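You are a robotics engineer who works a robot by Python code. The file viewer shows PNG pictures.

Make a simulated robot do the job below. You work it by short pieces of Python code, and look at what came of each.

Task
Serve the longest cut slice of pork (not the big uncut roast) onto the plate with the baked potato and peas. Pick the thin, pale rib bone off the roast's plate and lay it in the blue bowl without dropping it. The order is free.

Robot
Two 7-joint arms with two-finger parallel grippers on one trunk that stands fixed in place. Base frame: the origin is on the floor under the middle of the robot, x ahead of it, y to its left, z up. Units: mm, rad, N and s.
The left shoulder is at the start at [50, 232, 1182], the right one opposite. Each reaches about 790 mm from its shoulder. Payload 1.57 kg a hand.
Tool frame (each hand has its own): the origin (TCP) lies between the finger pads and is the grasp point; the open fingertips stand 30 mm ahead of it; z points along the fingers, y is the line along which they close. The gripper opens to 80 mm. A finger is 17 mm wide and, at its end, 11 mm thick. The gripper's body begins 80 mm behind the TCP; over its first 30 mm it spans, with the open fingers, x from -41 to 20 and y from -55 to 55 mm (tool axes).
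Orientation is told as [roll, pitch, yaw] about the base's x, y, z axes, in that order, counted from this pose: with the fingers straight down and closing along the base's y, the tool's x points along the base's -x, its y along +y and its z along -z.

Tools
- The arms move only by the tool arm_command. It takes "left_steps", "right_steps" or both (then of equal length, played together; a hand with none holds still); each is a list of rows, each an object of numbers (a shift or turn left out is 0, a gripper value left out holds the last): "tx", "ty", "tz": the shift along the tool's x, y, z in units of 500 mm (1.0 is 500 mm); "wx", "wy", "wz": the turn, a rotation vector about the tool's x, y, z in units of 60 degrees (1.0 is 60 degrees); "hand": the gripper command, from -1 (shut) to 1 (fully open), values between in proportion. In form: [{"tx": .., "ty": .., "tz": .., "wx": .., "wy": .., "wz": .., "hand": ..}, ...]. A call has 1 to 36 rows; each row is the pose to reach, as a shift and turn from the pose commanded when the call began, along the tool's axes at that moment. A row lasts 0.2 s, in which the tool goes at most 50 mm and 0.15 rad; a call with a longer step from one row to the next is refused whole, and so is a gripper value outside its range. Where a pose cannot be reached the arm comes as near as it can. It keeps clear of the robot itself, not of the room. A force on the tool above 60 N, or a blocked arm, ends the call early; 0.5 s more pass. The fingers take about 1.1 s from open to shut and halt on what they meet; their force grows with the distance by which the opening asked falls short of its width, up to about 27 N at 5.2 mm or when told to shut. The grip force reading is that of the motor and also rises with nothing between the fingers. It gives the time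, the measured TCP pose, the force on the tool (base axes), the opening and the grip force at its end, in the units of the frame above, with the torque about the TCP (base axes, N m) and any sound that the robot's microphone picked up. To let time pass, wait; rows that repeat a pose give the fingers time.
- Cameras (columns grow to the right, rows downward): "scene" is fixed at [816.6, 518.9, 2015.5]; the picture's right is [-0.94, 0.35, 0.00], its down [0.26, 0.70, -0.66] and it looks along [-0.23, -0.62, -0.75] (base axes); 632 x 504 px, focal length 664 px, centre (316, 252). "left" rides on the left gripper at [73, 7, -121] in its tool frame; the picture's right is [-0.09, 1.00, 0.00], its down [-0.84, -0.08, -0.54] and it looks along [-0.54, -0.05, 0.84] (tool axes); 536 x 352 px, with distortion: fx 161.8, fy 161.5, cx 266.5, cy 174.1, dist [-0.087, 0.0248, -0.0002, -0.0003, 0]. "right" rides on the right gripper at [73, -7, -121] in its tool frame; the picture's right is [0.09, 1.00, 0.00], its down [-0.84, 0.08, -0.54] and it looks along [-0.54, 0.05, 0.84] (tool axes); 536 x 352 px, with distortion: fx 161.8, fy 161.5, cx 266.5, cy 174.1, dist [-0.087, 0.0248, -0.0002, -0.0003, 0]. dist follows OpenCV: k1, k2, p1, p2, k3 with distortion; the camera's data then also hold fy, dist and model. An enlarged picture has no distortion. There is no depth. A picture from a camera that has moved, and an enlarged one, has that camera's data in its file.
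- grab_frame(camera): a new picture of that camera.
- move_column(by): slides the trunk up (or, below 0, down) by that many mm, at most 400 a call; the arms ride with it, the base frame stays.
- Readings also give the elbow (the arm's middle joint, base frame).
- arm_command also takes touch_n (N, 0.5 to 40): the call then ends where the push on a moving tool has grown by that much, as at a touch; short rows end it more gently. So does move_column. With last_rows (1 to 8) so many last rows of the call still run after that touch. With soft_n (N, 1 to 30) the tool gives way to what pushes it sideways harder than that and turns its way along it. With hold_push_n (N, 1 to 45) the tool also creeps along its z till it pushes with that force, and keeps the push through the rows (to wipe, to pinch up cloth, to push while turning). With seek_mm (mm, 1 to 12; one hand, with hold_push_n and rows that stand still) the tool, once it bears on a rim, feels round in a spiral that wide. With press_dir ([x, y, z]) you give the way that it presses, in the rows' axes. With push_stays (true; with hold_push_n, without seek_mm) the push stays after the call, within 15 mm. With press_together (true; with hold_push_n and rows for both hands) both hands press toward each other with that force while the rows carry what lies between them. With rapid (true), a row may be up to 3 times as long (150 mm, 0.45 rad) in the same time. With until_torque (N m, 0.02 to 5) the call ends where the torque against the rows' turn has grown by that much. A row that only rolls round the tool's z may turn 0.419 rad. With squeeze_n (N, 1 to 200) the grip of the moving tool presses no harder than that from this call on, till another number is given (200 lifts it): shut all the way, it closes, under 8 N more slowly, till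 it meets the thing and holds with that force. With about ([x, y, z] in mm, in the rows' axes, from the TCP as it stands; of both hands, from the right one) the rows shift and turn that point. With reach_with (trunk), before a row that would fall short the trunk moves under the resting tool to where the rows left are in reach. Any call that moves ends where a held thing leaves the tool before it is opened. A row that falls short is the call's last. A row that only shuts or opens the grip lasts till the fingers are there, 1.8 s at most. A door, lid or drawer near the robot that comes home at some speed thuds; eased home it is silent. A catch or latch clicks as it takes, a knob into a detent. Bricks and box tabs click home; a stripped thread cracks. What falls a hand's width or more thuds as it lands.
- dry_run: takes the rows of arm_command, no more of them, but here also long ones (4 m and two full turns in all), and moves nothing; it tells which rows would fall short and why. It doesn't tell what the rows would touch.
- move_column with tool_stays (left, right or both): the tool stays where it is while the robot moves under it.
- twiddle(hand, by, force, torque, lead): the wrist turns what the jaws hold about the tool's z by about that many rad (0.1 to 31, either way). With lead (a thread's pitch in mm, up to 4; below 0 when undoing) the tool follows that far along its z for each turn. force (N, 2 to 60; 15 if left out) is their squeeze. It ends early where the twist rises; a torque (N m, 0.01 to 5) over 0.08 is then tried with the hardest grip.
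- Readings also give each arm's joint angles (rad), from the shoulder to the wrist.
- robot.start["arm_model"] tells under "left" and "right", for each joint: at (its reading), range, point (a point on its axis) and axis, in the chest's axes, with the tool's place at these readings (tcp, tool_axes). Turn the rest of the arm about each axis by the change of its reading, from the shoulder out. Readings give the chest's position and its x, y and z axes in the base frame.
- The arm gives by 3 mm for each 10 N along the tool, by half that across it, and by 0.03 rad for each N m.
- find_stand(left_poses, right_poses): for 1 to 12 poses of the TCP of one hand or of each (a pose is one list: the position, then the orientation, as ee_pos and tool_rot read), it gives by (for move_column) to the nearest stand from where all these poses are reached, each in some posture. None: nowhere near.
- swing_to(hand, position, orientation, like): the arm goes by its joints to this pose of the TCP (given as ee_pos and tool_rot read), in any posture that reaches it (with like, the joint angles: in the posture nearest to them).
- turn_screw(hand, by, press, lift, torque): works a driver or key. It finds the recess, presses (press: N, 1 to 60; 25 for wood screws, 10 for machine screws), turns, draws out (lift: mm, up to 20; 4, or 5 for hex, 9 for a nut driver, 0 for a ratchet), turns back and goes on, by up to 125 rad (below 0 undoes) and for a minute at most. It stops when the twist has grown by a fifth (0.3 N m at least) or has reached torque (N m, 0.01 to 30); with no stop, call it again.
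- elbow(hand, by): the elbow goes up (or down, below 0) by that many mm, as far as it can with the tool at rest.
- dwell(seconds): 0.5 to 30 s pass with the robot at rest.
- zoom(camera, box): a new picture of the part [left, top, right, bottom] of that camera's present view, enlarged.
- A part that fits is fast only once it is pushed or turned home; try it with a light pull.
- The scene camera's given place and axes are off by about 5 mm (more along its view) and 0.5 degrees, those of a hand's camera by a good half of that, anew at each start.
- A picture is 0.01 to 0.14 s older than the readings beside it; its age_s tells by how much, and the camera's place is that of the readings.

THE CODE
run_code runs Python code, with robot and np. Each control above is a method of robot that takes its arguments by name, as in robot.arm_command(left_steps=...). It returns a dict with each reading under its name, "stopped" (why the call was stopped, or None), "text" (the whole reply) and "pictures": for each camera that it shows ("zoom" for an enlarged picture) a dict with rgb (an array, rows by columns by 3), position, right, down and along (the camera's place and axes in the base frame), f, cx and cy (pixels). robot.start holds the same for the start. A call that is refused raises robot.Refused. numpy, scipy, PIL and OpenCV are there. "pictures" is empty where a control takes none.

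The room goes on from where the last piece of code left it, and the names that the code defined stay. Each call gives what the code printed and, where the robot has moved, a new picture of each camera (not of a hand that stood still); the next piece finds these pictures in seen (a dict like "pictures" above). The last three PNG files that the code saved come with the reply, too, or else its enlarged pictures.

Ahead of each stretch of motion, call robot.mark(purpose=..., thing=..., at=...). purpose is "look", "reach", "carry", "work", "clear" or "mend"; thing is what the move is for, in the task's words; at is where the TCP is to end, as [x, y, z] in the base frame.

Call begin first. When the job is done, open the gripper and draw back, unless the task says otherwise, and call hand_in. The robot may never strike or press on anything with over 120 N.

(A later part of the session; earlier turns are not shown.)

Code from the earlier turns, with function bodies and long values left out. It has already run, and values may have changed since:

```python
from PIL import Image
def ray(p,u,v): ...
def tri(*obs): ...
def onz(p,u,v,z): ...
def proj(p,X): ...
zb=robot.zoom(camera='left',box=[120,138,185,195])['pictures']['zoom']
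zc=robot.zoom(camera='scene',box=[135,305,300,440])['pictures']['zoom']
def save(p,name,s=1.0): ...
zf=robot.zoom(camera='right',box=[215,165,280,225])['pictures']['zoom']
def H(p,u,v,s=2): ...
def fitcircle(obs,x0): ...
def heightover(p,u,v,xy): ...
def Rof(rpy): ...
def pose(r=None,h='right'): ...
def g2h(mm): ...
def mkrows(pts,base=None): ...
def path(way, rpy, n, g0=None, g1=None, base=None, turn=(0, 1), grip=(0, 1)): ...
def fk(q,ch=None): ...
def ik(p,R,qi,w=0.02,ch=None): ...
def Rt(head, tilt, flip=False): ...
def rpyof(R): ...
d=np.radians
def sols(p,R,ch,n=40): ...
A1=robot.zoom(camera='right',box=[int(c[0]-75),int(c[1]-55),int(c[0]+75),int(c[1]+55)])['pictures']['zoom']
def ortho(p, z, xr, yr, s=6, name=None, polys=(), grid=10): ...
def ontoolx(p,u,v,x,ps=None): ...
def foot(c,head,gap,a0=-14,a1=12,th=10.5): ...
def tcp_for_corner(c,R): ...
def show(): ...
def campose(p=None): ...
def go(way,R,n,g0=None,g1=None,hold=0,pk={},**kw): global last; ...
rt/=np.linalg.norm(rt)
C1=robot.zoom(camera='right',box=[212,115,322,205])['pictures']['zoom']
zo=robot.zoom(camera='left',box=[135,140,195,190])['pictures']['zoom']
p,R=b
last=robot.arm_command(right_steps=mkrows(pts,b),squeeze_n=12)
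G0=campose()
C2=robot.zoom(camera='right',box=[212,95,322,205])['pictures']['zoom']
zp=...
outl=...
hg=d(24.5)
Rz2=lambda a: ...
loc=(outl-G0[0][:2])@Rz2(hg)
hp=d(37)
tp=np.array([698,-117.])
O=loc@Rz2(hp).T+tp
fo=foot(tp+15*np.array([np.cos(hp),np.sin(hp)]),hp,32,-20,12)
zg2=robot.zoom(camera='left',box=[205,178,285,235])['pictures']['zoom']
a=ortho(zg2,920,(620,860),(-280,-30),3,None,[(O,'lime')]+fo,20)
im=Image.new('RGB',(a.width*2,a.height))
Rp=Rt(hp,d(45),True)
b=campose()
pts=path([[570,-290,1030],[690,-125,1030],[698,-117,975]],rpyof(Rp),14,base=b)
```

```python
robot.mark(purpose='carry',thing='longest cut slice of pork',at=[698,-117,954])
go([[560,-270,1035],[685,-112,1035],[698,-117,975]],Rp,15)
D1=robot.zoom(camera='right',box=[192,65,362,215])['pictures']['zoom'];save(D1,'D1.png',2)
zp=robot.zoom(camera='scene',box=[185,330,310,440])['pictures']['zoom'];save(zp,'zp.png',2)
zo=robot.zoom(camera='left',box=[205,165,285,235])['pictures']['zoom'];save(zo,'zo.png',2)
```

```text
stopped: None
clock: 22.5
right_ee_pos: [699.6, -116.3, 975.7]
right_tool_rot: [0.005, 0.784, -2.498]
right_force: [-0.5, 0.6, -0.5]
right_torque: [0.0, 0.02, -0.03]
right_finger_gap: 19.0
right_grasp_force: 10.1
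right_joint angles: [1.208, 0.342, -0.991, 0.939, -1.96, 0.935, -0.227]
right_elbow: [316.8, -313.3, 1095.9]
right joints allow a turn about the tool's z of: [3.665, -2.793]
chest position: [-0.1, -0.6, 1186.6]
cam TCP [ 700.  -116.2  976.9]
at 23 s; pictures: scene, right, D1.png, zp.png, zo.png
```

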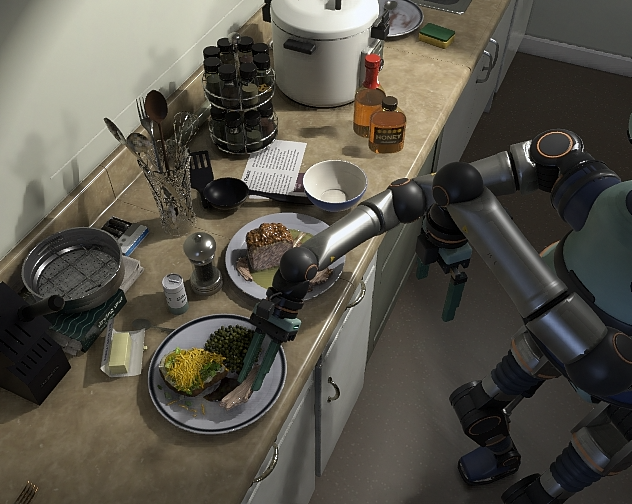

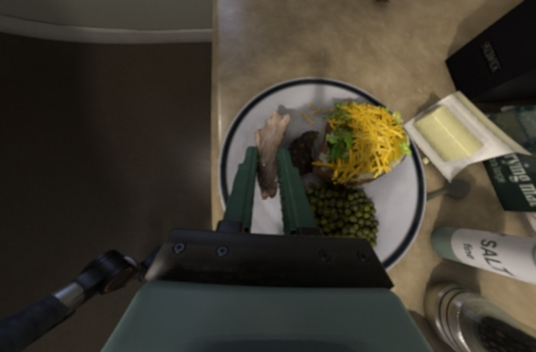

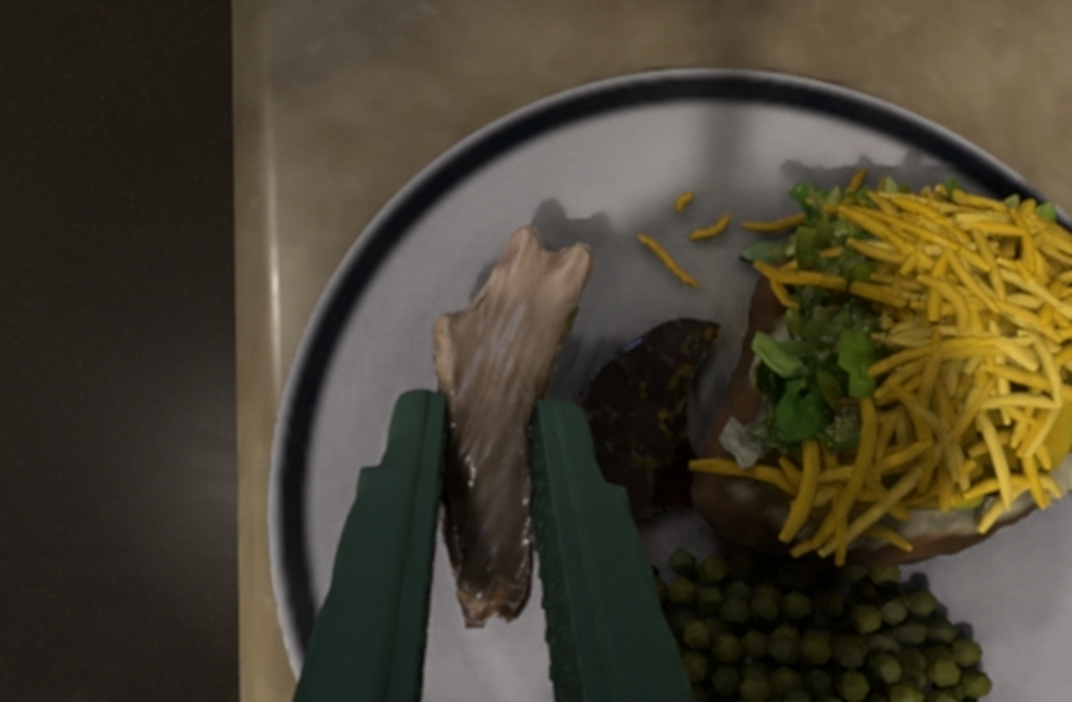

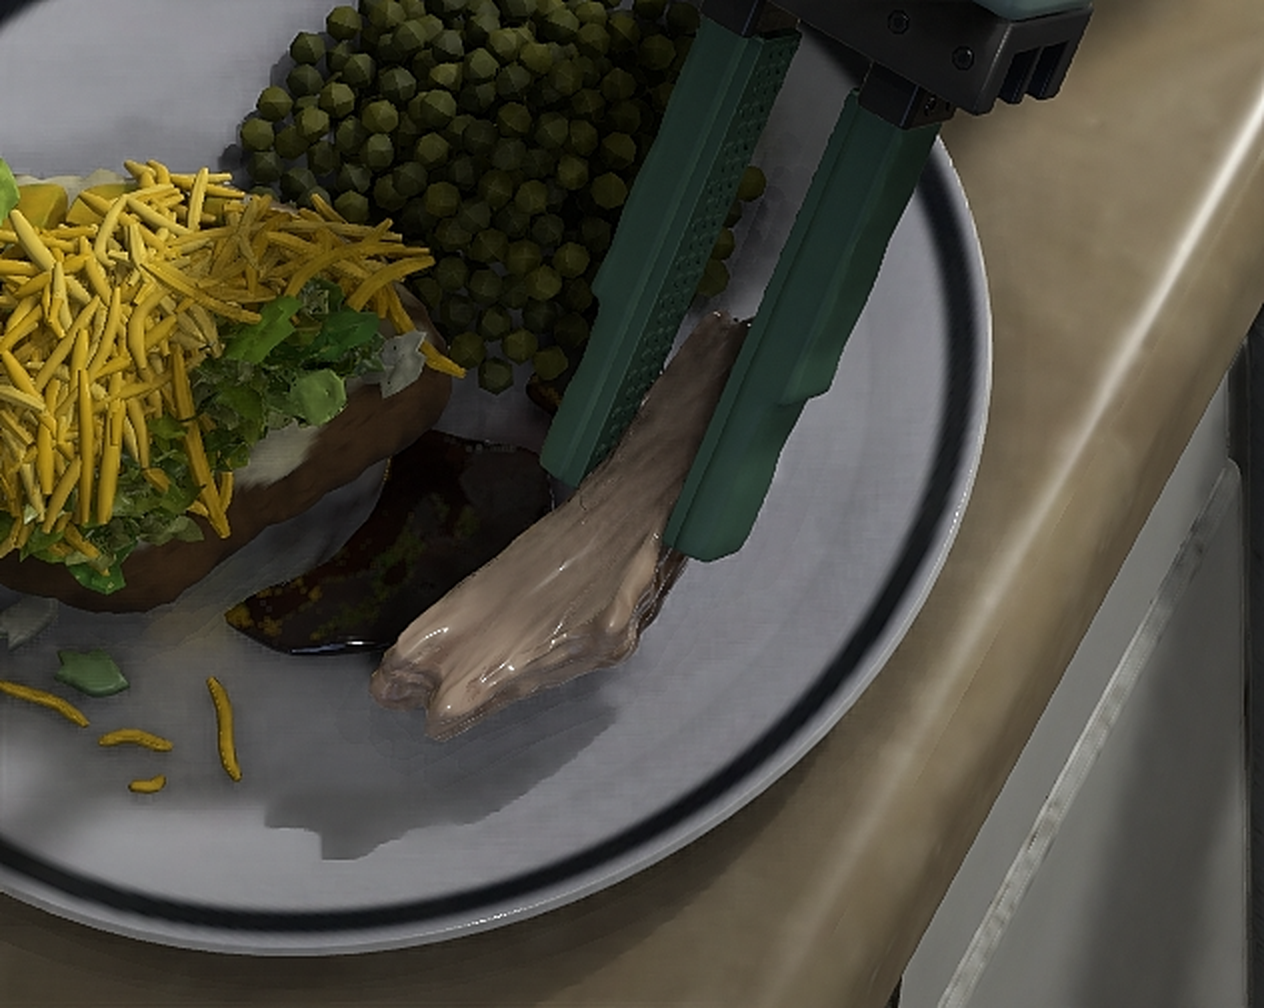

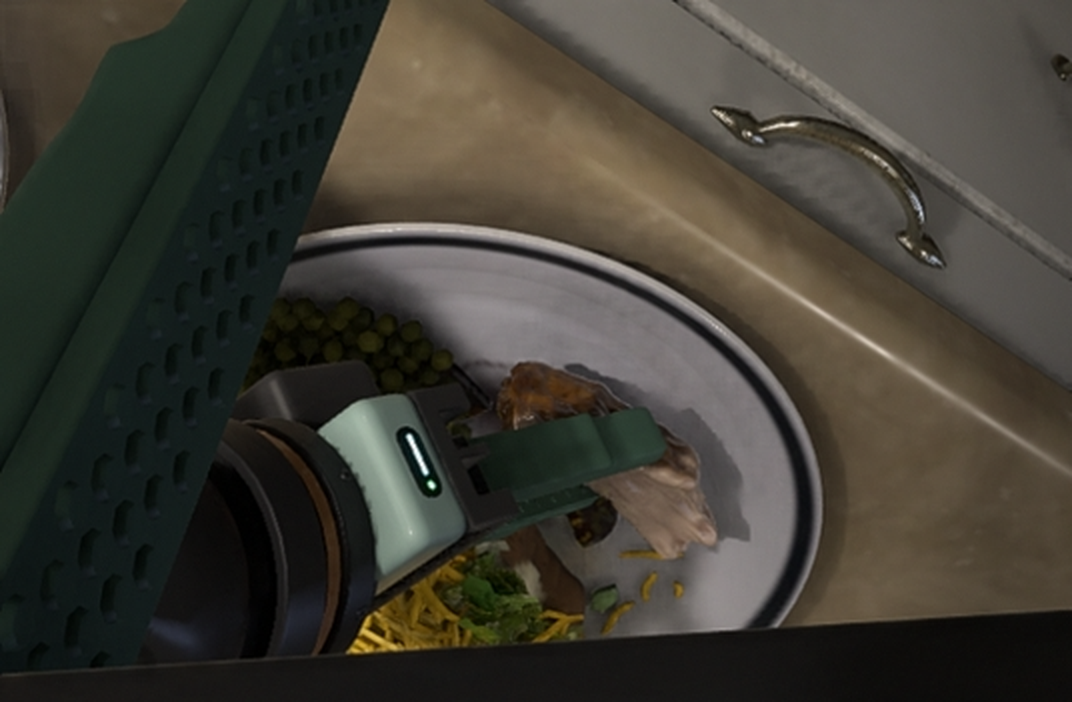

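```python
go([[699,-116.5,950]],Rp,5,touch_n=2.5)
D1=robot.zoom(camera='right',box=[192,65,362,215])['pictures']['zoom'];save(D1,'D1.png',2)
zp=robot.zoom(camera='scene',box=[205,360,285,425])['pictures']['zoom'];save(zp,'zp.png',2)
zo=robot.zoom(camera='left',box=[228,185,278,225])['pictures']['zoom'];save(zo,'zo.png',2)
```

```text
stopped: stopped in row 5 (right hand): the force on the tool changed by as much as was asked; the commanded pose now lies on the row's line, as far along as the tool got
clock: 24.3
right_ee_pos: [701.1, -117.3, 956.0]
right_tool_rot: [0.007, 0.786, -2.489]
right_force: [0.4, -0.6, 1.3]
right_torque: [-0.02, -0.05, -0.03]
right_finger_gap: 19.1
right_grasp_force: 10.0
right_joint angles: [1.176, 0.335, -0.993, 0.913, -1.95, 0.897, -0.267]
right_elbow: [315.9, -313.4, 1088.4]
right joints allow a turn about the tool's z of: [3.665, -2.793]
chest position: [-0.3, -0.6, 1186.6]
stopped in row 5 (right hand): the force on the tool changed by as much as was asked; the commanded pose now lies on the row's line, as far along as the tool got
cam TCP [ 698.6 -118.3  955.6]
at 24 s; pictures: scene, right, D1.png, zp.png, zo.png
```

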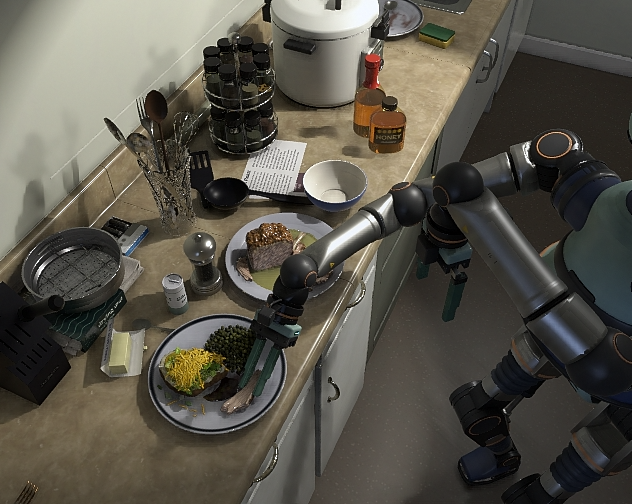

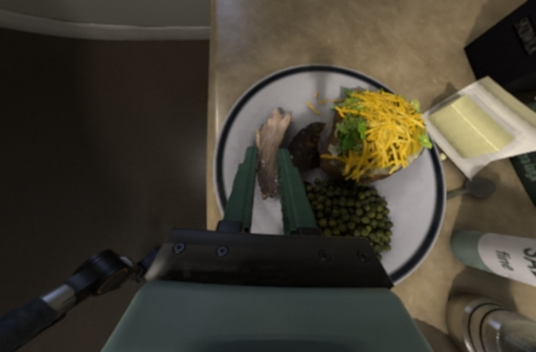

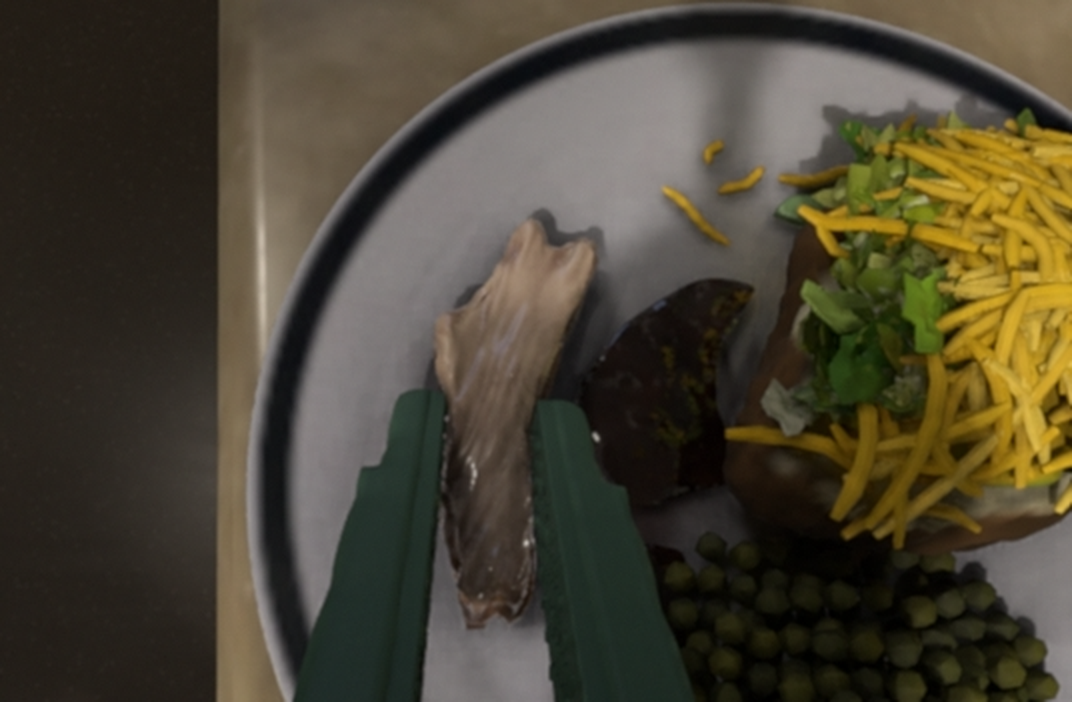

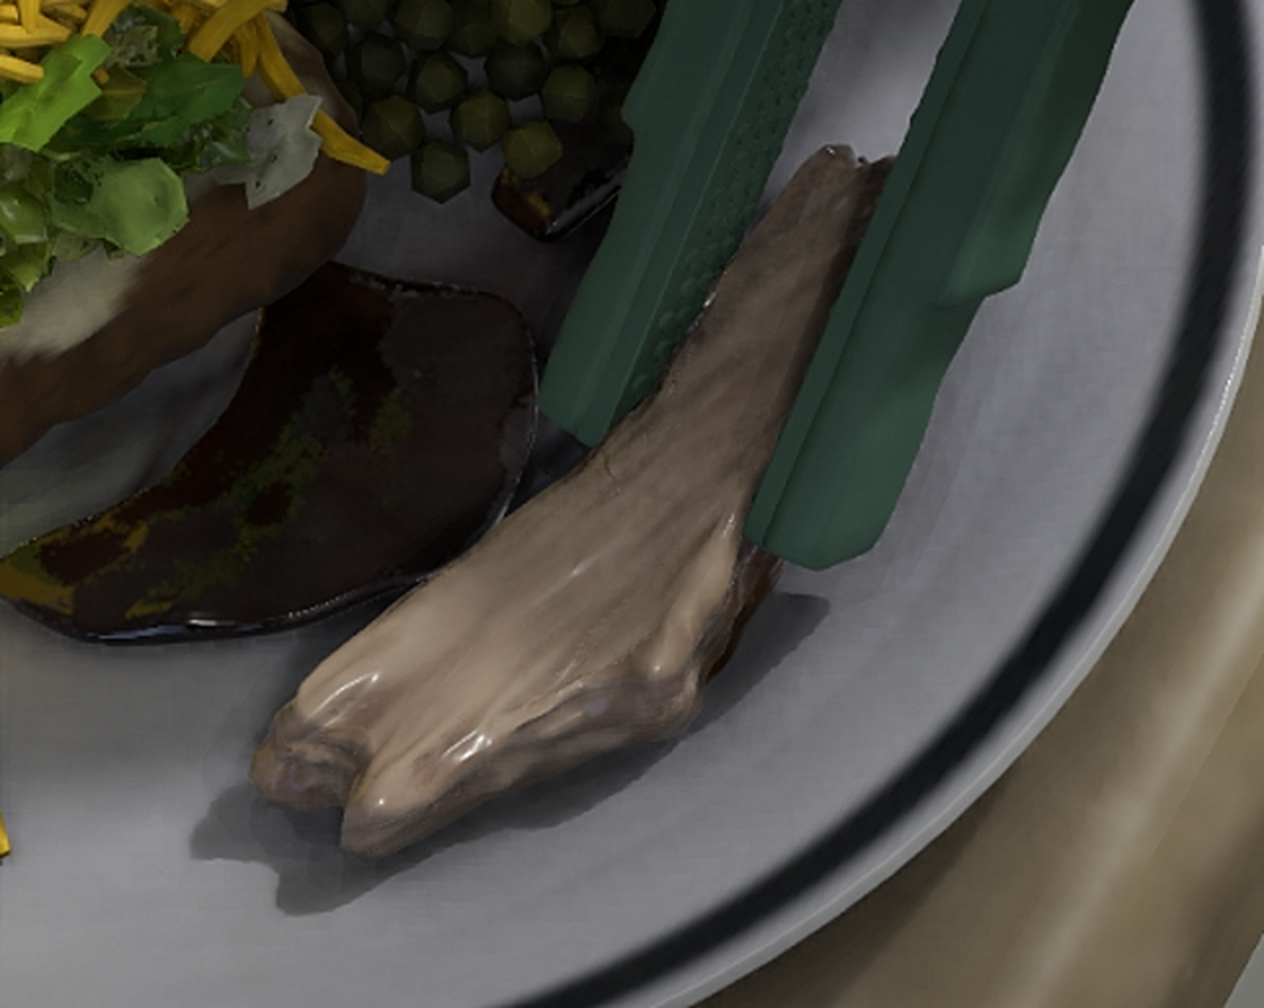

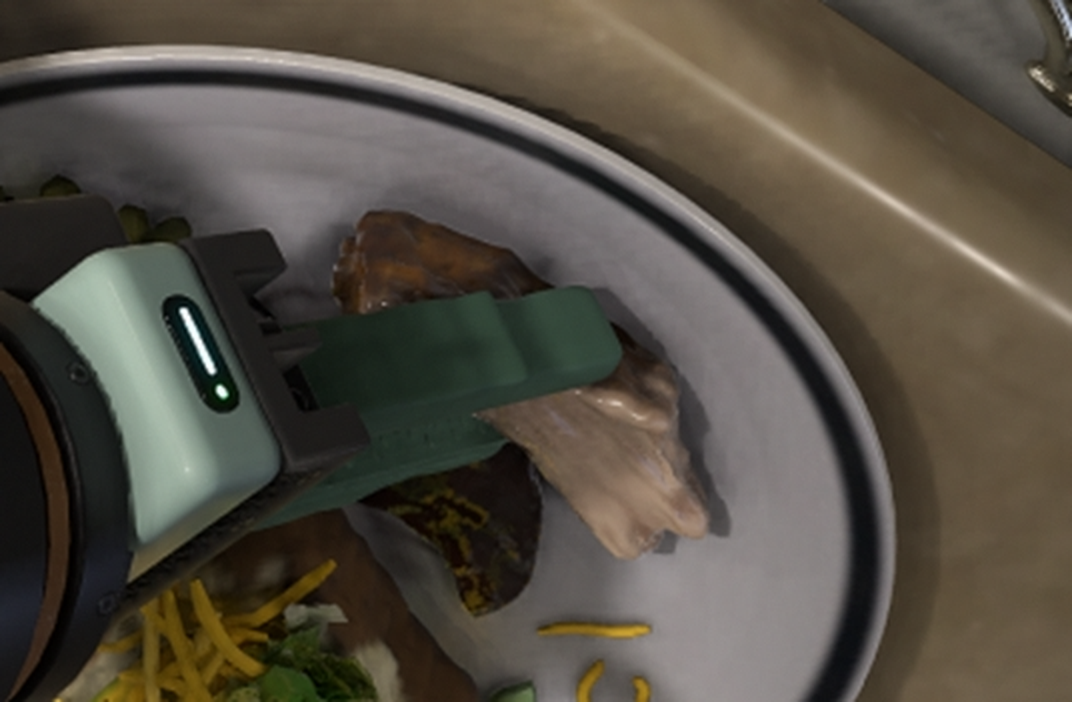

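```python
a=ortho(A1,924,(465,565),(-480,-380),7,None,foot([504,-434],d(45),26,-8.5,8.5,10))
b=ortho(zb,924,(465,565),(-480,-380),7,None,foot([504,-434],d(45),26,-8.5,8.5,10))
im=Image.new('RGB',(a.width*2,a.height));im.paste(a,(0,0));im.paste(b,(a.width,0));im.save('o1.png')
zq=robot.zoom(camera='left',box=[120,138,185,195])['pictures']['zoom'];save(zq,'zq.png',2)
Rb=Rt(d(45),d(3),True)
b=campose()
print(robot.dry_run(right_steps=mkrows([([690,-125,1020],Rp,None),([560,-330,1070],Rt(d(42),d(20),True),None),([504,-434,1000],Rb,None),([504,-434,948],Rb,None),([490,-450,1050],Rb,None),([370,-540,1050],Rb,None),([370,-540,955],Rb,None)],b))['text'])
```

```text
every row is in reach
at 24 s; pictures: scene, o1.png, zq.png
```

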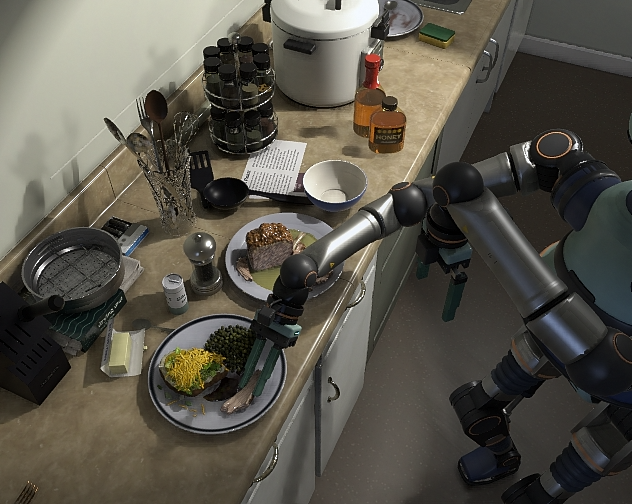

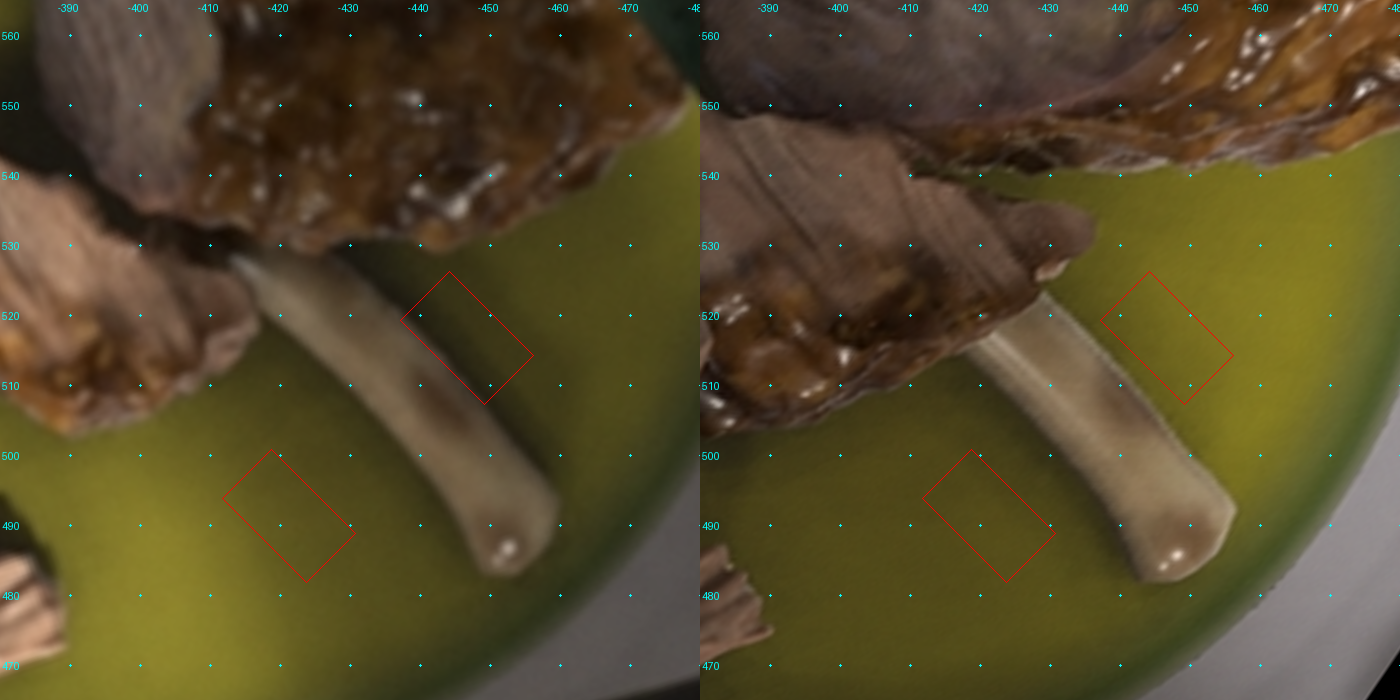

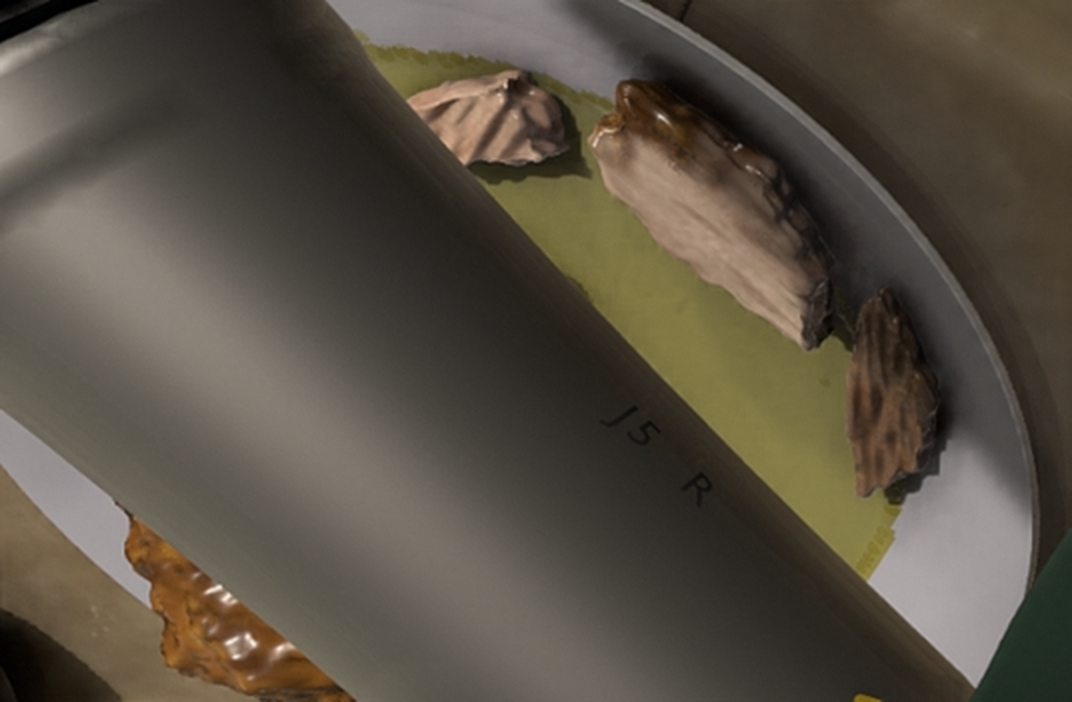

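```python
b=campose();p,R=b
robot.mark(purpose='clear',thing='longest cut slice of pork',at=[692,-123,990])
pts=[(p,R,32)]*3+[(p+[-1,-1,8],R,32),(p+[-4,-4,22],R,32),(p+[-9,-9,38],R,32)]
last=robot.arm_command(right_steps=mkrows(pts,b));show()
Rb=Rt(d(39),d(4),True)
robot.mark(purpose='reach',thing='rib bone',at=[502,-442,949])
go([[640,-200,1075],[500,-400,1110],[497,-444,1060],[499,-444,1000]],Rb,16,32,26,pk=dict(turn=(0.1,0.9),grip=(0.2,0.6)))
E0=robot.grab_frame(camera='right')['pictures']['right']
c=proj(E0,[512,-430,925]);print(c)
E1=robot.zoom(camera='right',box=[int(c[0]-55),int(c[1]-40),int(c[0]+55),int(c[1]+50)])['pictures']['zoom'];save(E1,'E1.png',2)
zq=robot.zoom(camera='left',box=[115,135,175,185])['pictures']['zoom'];save(zq,'zq.png',2)
zp=robot.zoom(camera='scene',box=[255,205,335,275])['pictures']['zoom'];save(zp,'zp.png',2)
```

```text
stopped: None
clock: 26.2
right_ee_pos: [689.3, -127.7, 994.4]
right_tool_rot: [0.007, 0.786, -2.491]
right_force: [-0.3, 0.4, -0.3]
right_torque: [-0.03, 0.0, 0.01]
right_finger_gap: 32.2
right_grasp_force: 0.0
right_joint angles: [1.211, 0.407, -0.986, 1.04, -1.95, 0.979, -0.192]
right_elbow: [314.3, -334.3, 1098.1]
right joints allow a turn about the tool's z of: [3.665, -2.793]
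chest position: [-0.1, -0.6, 1186.6]
stopped: None
clock: 29.7
right_ee_pos: [501.5, -445.2, 997.7]
right_tool_rot: [-0.005, 0.07, -2.464]
right_force: [-0.5, 1.1, -0.2]
right_torque: [0.0, 0.0, -0.01]
right_finger_gap: 26.9
right_grasp_force: 0.1
right_joint angles: [1.293, 1.033, -1.049, 1.237, -1.758, 1.73, -0.529]
right_elbow: [211.7, -477.7, 1151.2]
right joints allow a turn about the tool's z of: [3.491, -2.443]
chest position: [-0.2, -0.6, 1186.7]
cam TCP [ 501.6 -446.1  997.4]
[262.98944957 128.71158063]
at 30 s; pictures: scene, right, E1.png, zq.png, zp.png
```

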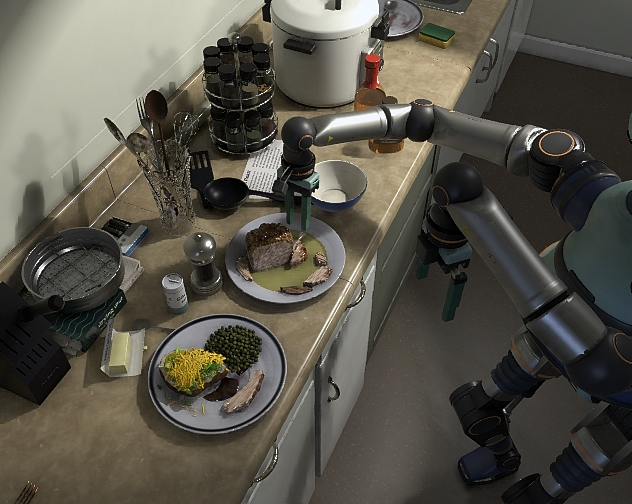

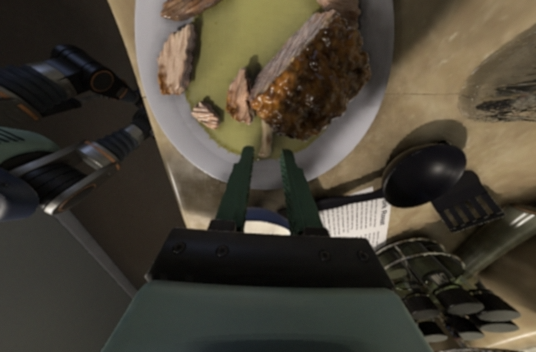

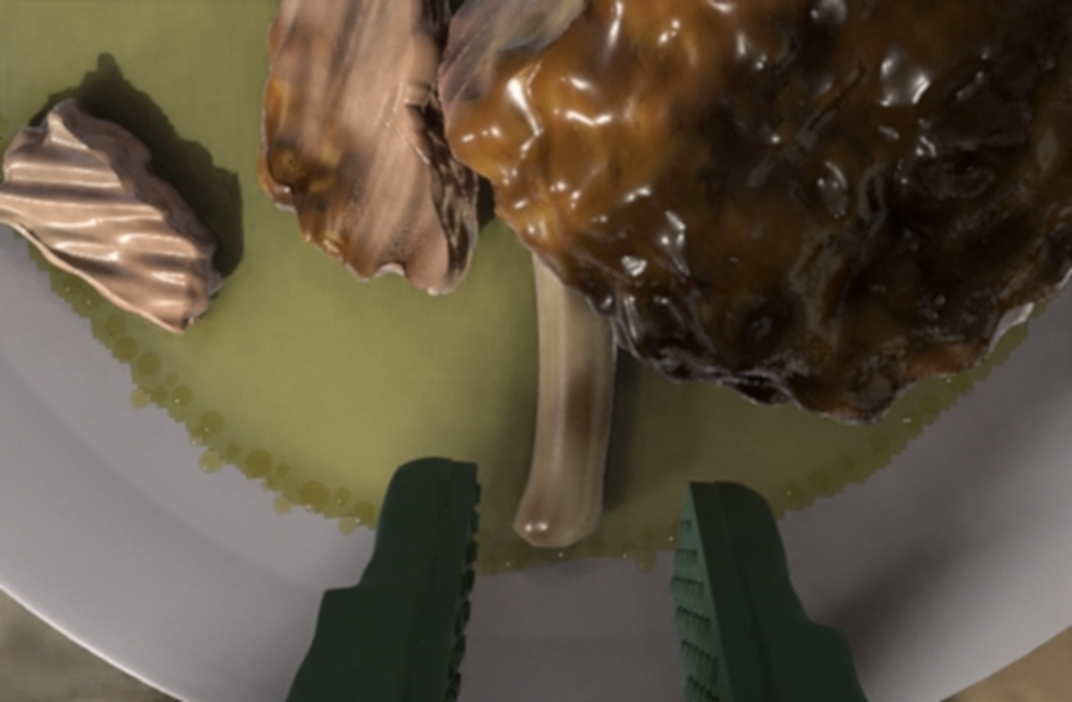

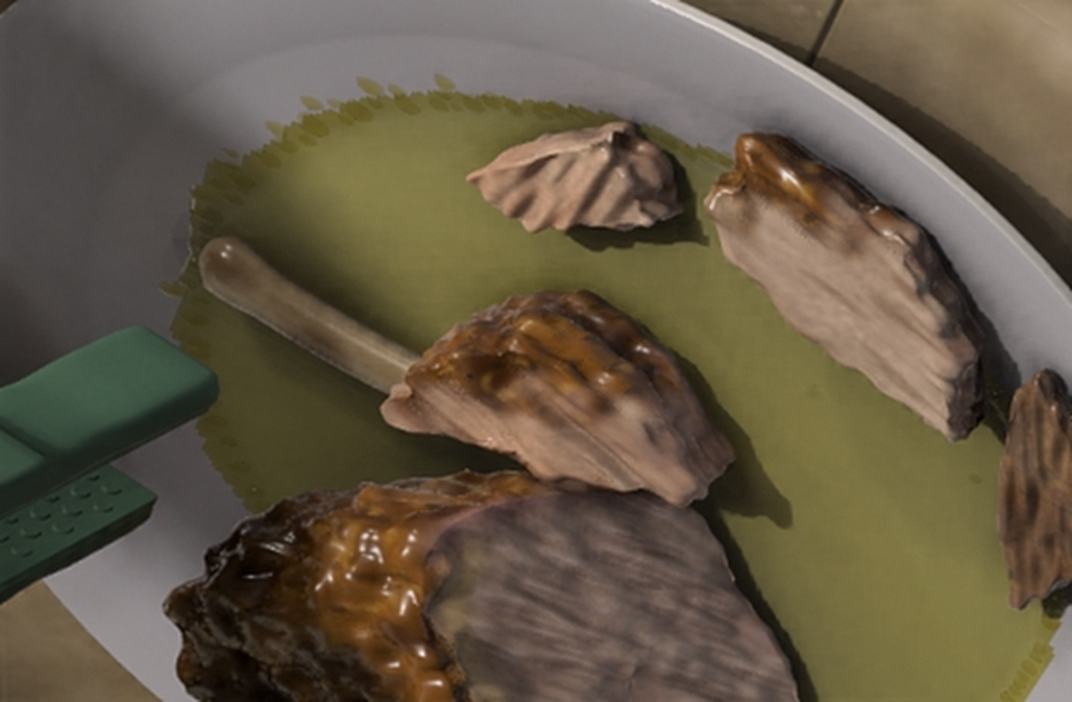

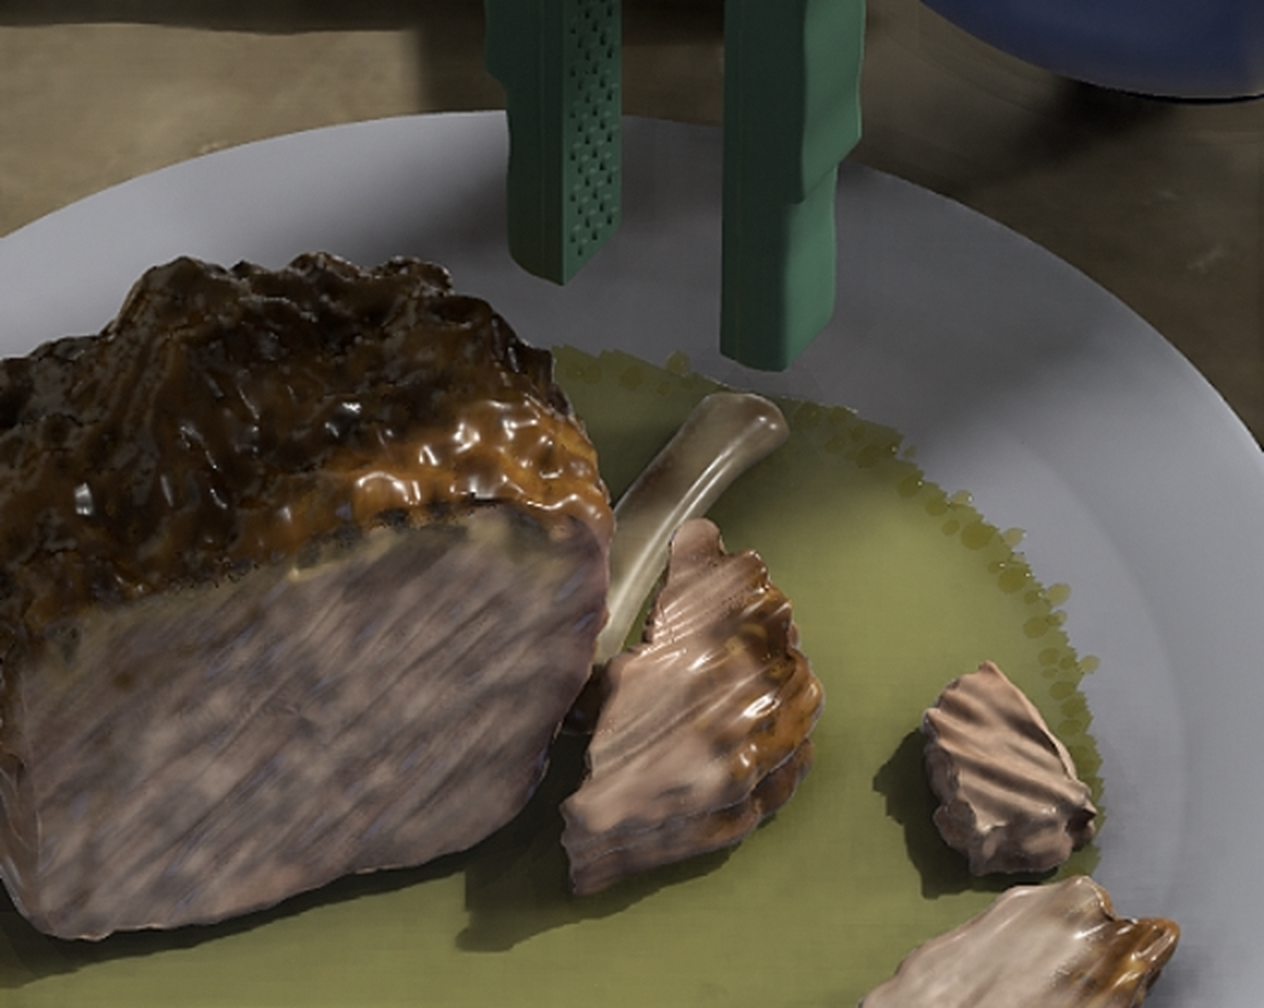

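```python
print('bone end',tri(H(E1,548,535),H(A1,668,563)),tri(H(E1,548,535),H(zq,220,258)))
print('spot',tri(H(E1,582,410),H(A1,654,500)),tri(H(E1,582,410),H(zf,275,187)))
print('small tip',tri(H(E1,183,330),H(A1,485,545)),tri(H(E1,183,330),H(zq,468,178)),tri(H(E1,183,330),H(zf,460,105)))
off=onz(*H(E1,548,535),923)-onz(*H(zp,750,415),923);print('scene offset',off)
for q in [(750,415),(690,490),(640,570),(610,640),(580,715),(565,725),(592,735)]: print(q,onz(*H(zp,*q),922)+off)
ft=foot([504.5,-441],d(38),26.9,-8.5,8.5,10)
a=ortho(E1,922,(465,565),(-480,-380),7,None,ft);b=ortho(A1,922,(465,565),(-480,-380),7,None,ft)
im=Image.new('RGB',(a.width*2,a.height));im.paste(a,(0,0));im.paste(b,(a.width,0));im.save('o1.png')
for n,(e,a_) in {'r1':((862,420),(775,415)),'r2':((660,370),(672,440))}.items(): print(n,tri(H(E1,*e),H(A1,*a_)))
zr=robot.zoom(camera='scene',box=[280,230,315,262])['pictures']['zoom'];save(zr,'zr.png',2)
```

```text
bone end (array([ 487.3, -453.3,  928.1]), [0.9, 0.9]) (array([ 486.6, -454.8,  920.8]), [2.0, 2.0])
spot (array([ 506.5, -443.1,  925.1]), [0.6, 0.6]) (array([ 507.2, -441.7,  928.5]), [1.3, 1.3])
small tip (array([ 472.9, -388.8,  929.9]), [0.2, 0.2]) (array([ 472.7, -387.8,  926.3]), [1.2, 1.2]) (array([ 472.9, -387.7,  929.1]), [1.0, 1.0])
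scene offset [  1.6 -11.2   0. ]
(750, 415) [ 485.3 -456.4  922. ]
(690, 490) [ 499.4 -444.8  922. ]
(640, 570) [ 512.3 -431.7  922. ]
(610, 640) [ 521.4 -419.7  922. ]
(580, 715) [ 530.7 -406.9  922. ]
(565, 725) [ 533.5 -405.8  922. ]
(592, 735) [ 530.3 -402.5  922. ]
r1 (array([ 540.6, -457.2,  980. ]), [0.2, 0.2])
r2 (array([ 525.1, -437.3,  958. ]), [3.0, 3.0])
at 30 s; pictures: o1.png, zr.png
```

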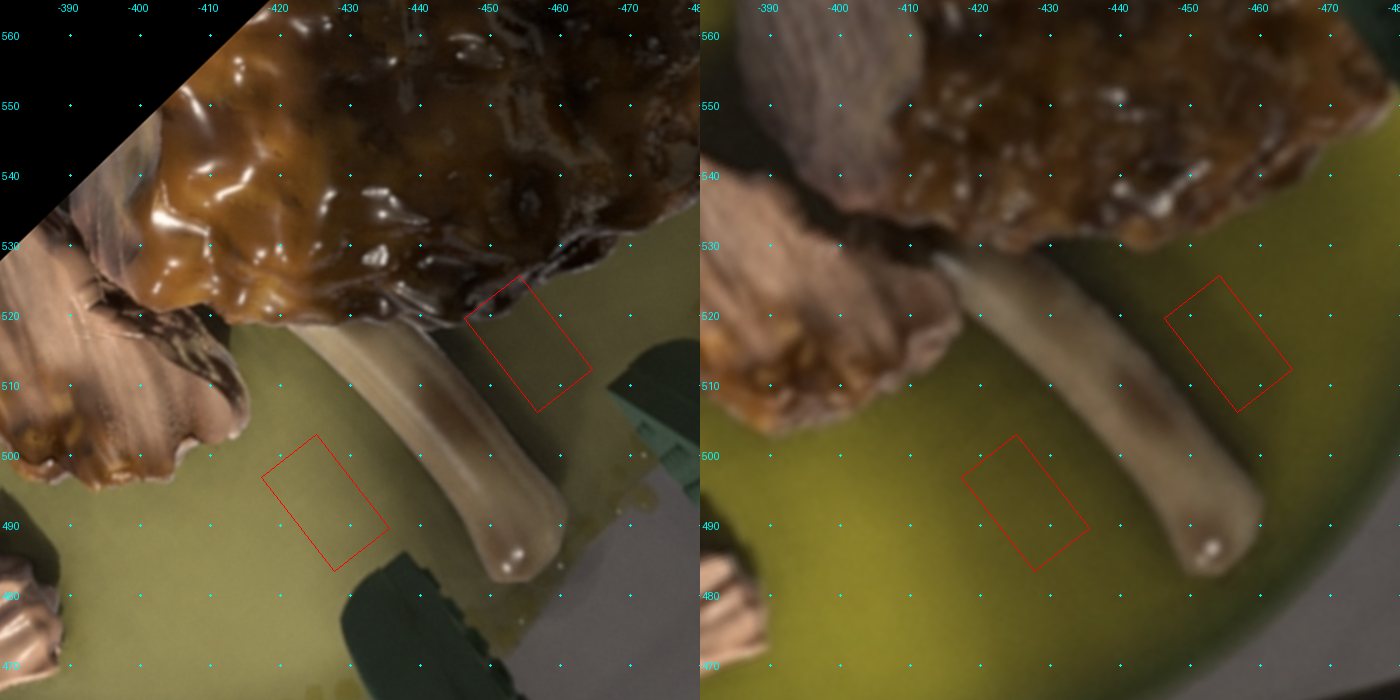

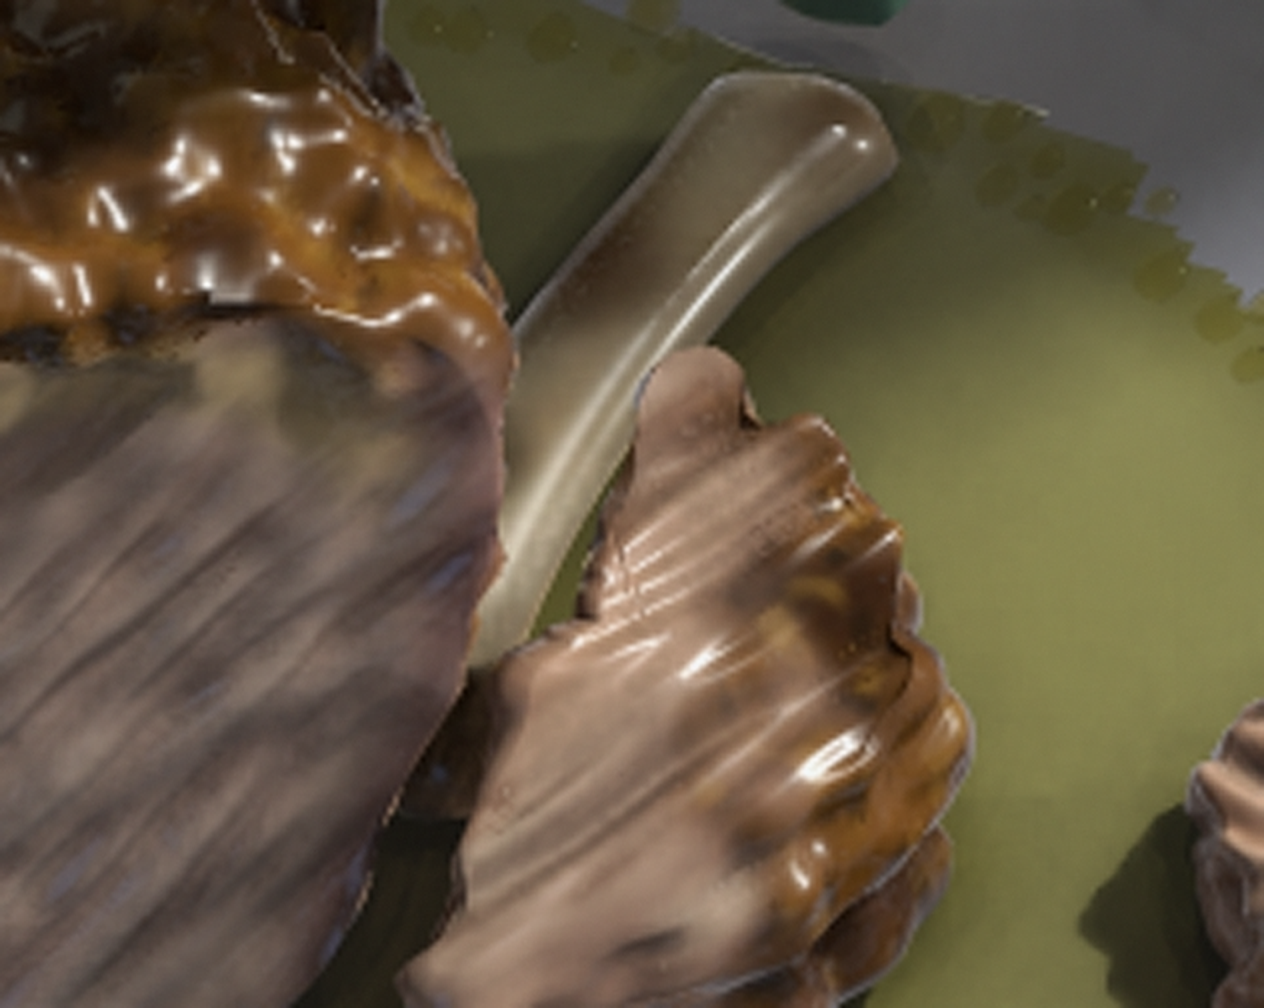

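```python
Rb=Rt(d(38),d(3),True)
tb=np.array([504,-441.5,917.])-30*Rb[:,2];print(tb)
robot.mark(purpose='reach',thing='rib bone',at=[float(x) for x in tb])
go([tb+[0,0,30],tb+[0,0,20],tb],Rb,8,pk=dict(turn=(0,0.4)),touch_n=2.5)
E2=robot.zoom(camera='right',box=[212,100,322,190])['pictures']['zoom'];save(E2,'E2.png',2)
zq=robot.zoom(camera='left',box=[115,135,175,185])['pictures']['zoom'];save(zq,'zq.png',2)
zp=robot.zoom(camera='scene',box=[270,215,325,265])['pictures']['zoom'];save(zp,'zp.png',2)
```

```text
[ 502.76276111 -442.46663696  946.95888604]
stopped: stopped in row 8 (right hand): the force on the tool changed by as much as was asked; the commanded pose now lies on the row's line, as far along as the tool got
clock: 32.6
right_ee_pos: [502.0, -442.1, 950.0]
right_tool_rot: [0.003, 0.054, -2.47]
right_force: [0.1, -0.1, 1.2]
right_torque: [-0.01, 0.03, 0.01]
right_finger_gap: 26.9
right_grasp_force: 0.0
right_joint angles: [1.201, 1.028, -1.075, 1.248, -1.78, 1.627, -0.508]
right_elbow: [209.2, -474.1, 1134.0]
right joints allow a turn about the tool's z of: [3.491, -2.443]
chest position: [-0.3, -0.6, 1186.6]
stopped in row 8 (right hand): the force on the tool changed by as much as was asked; the commanded pose now lies on the row's line, as far along as the tool got
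cam TCP [ 501.9 -440.7  950.7]
at 33 s; pictures: scene, right, E2.png, zq.png, zp.png
```

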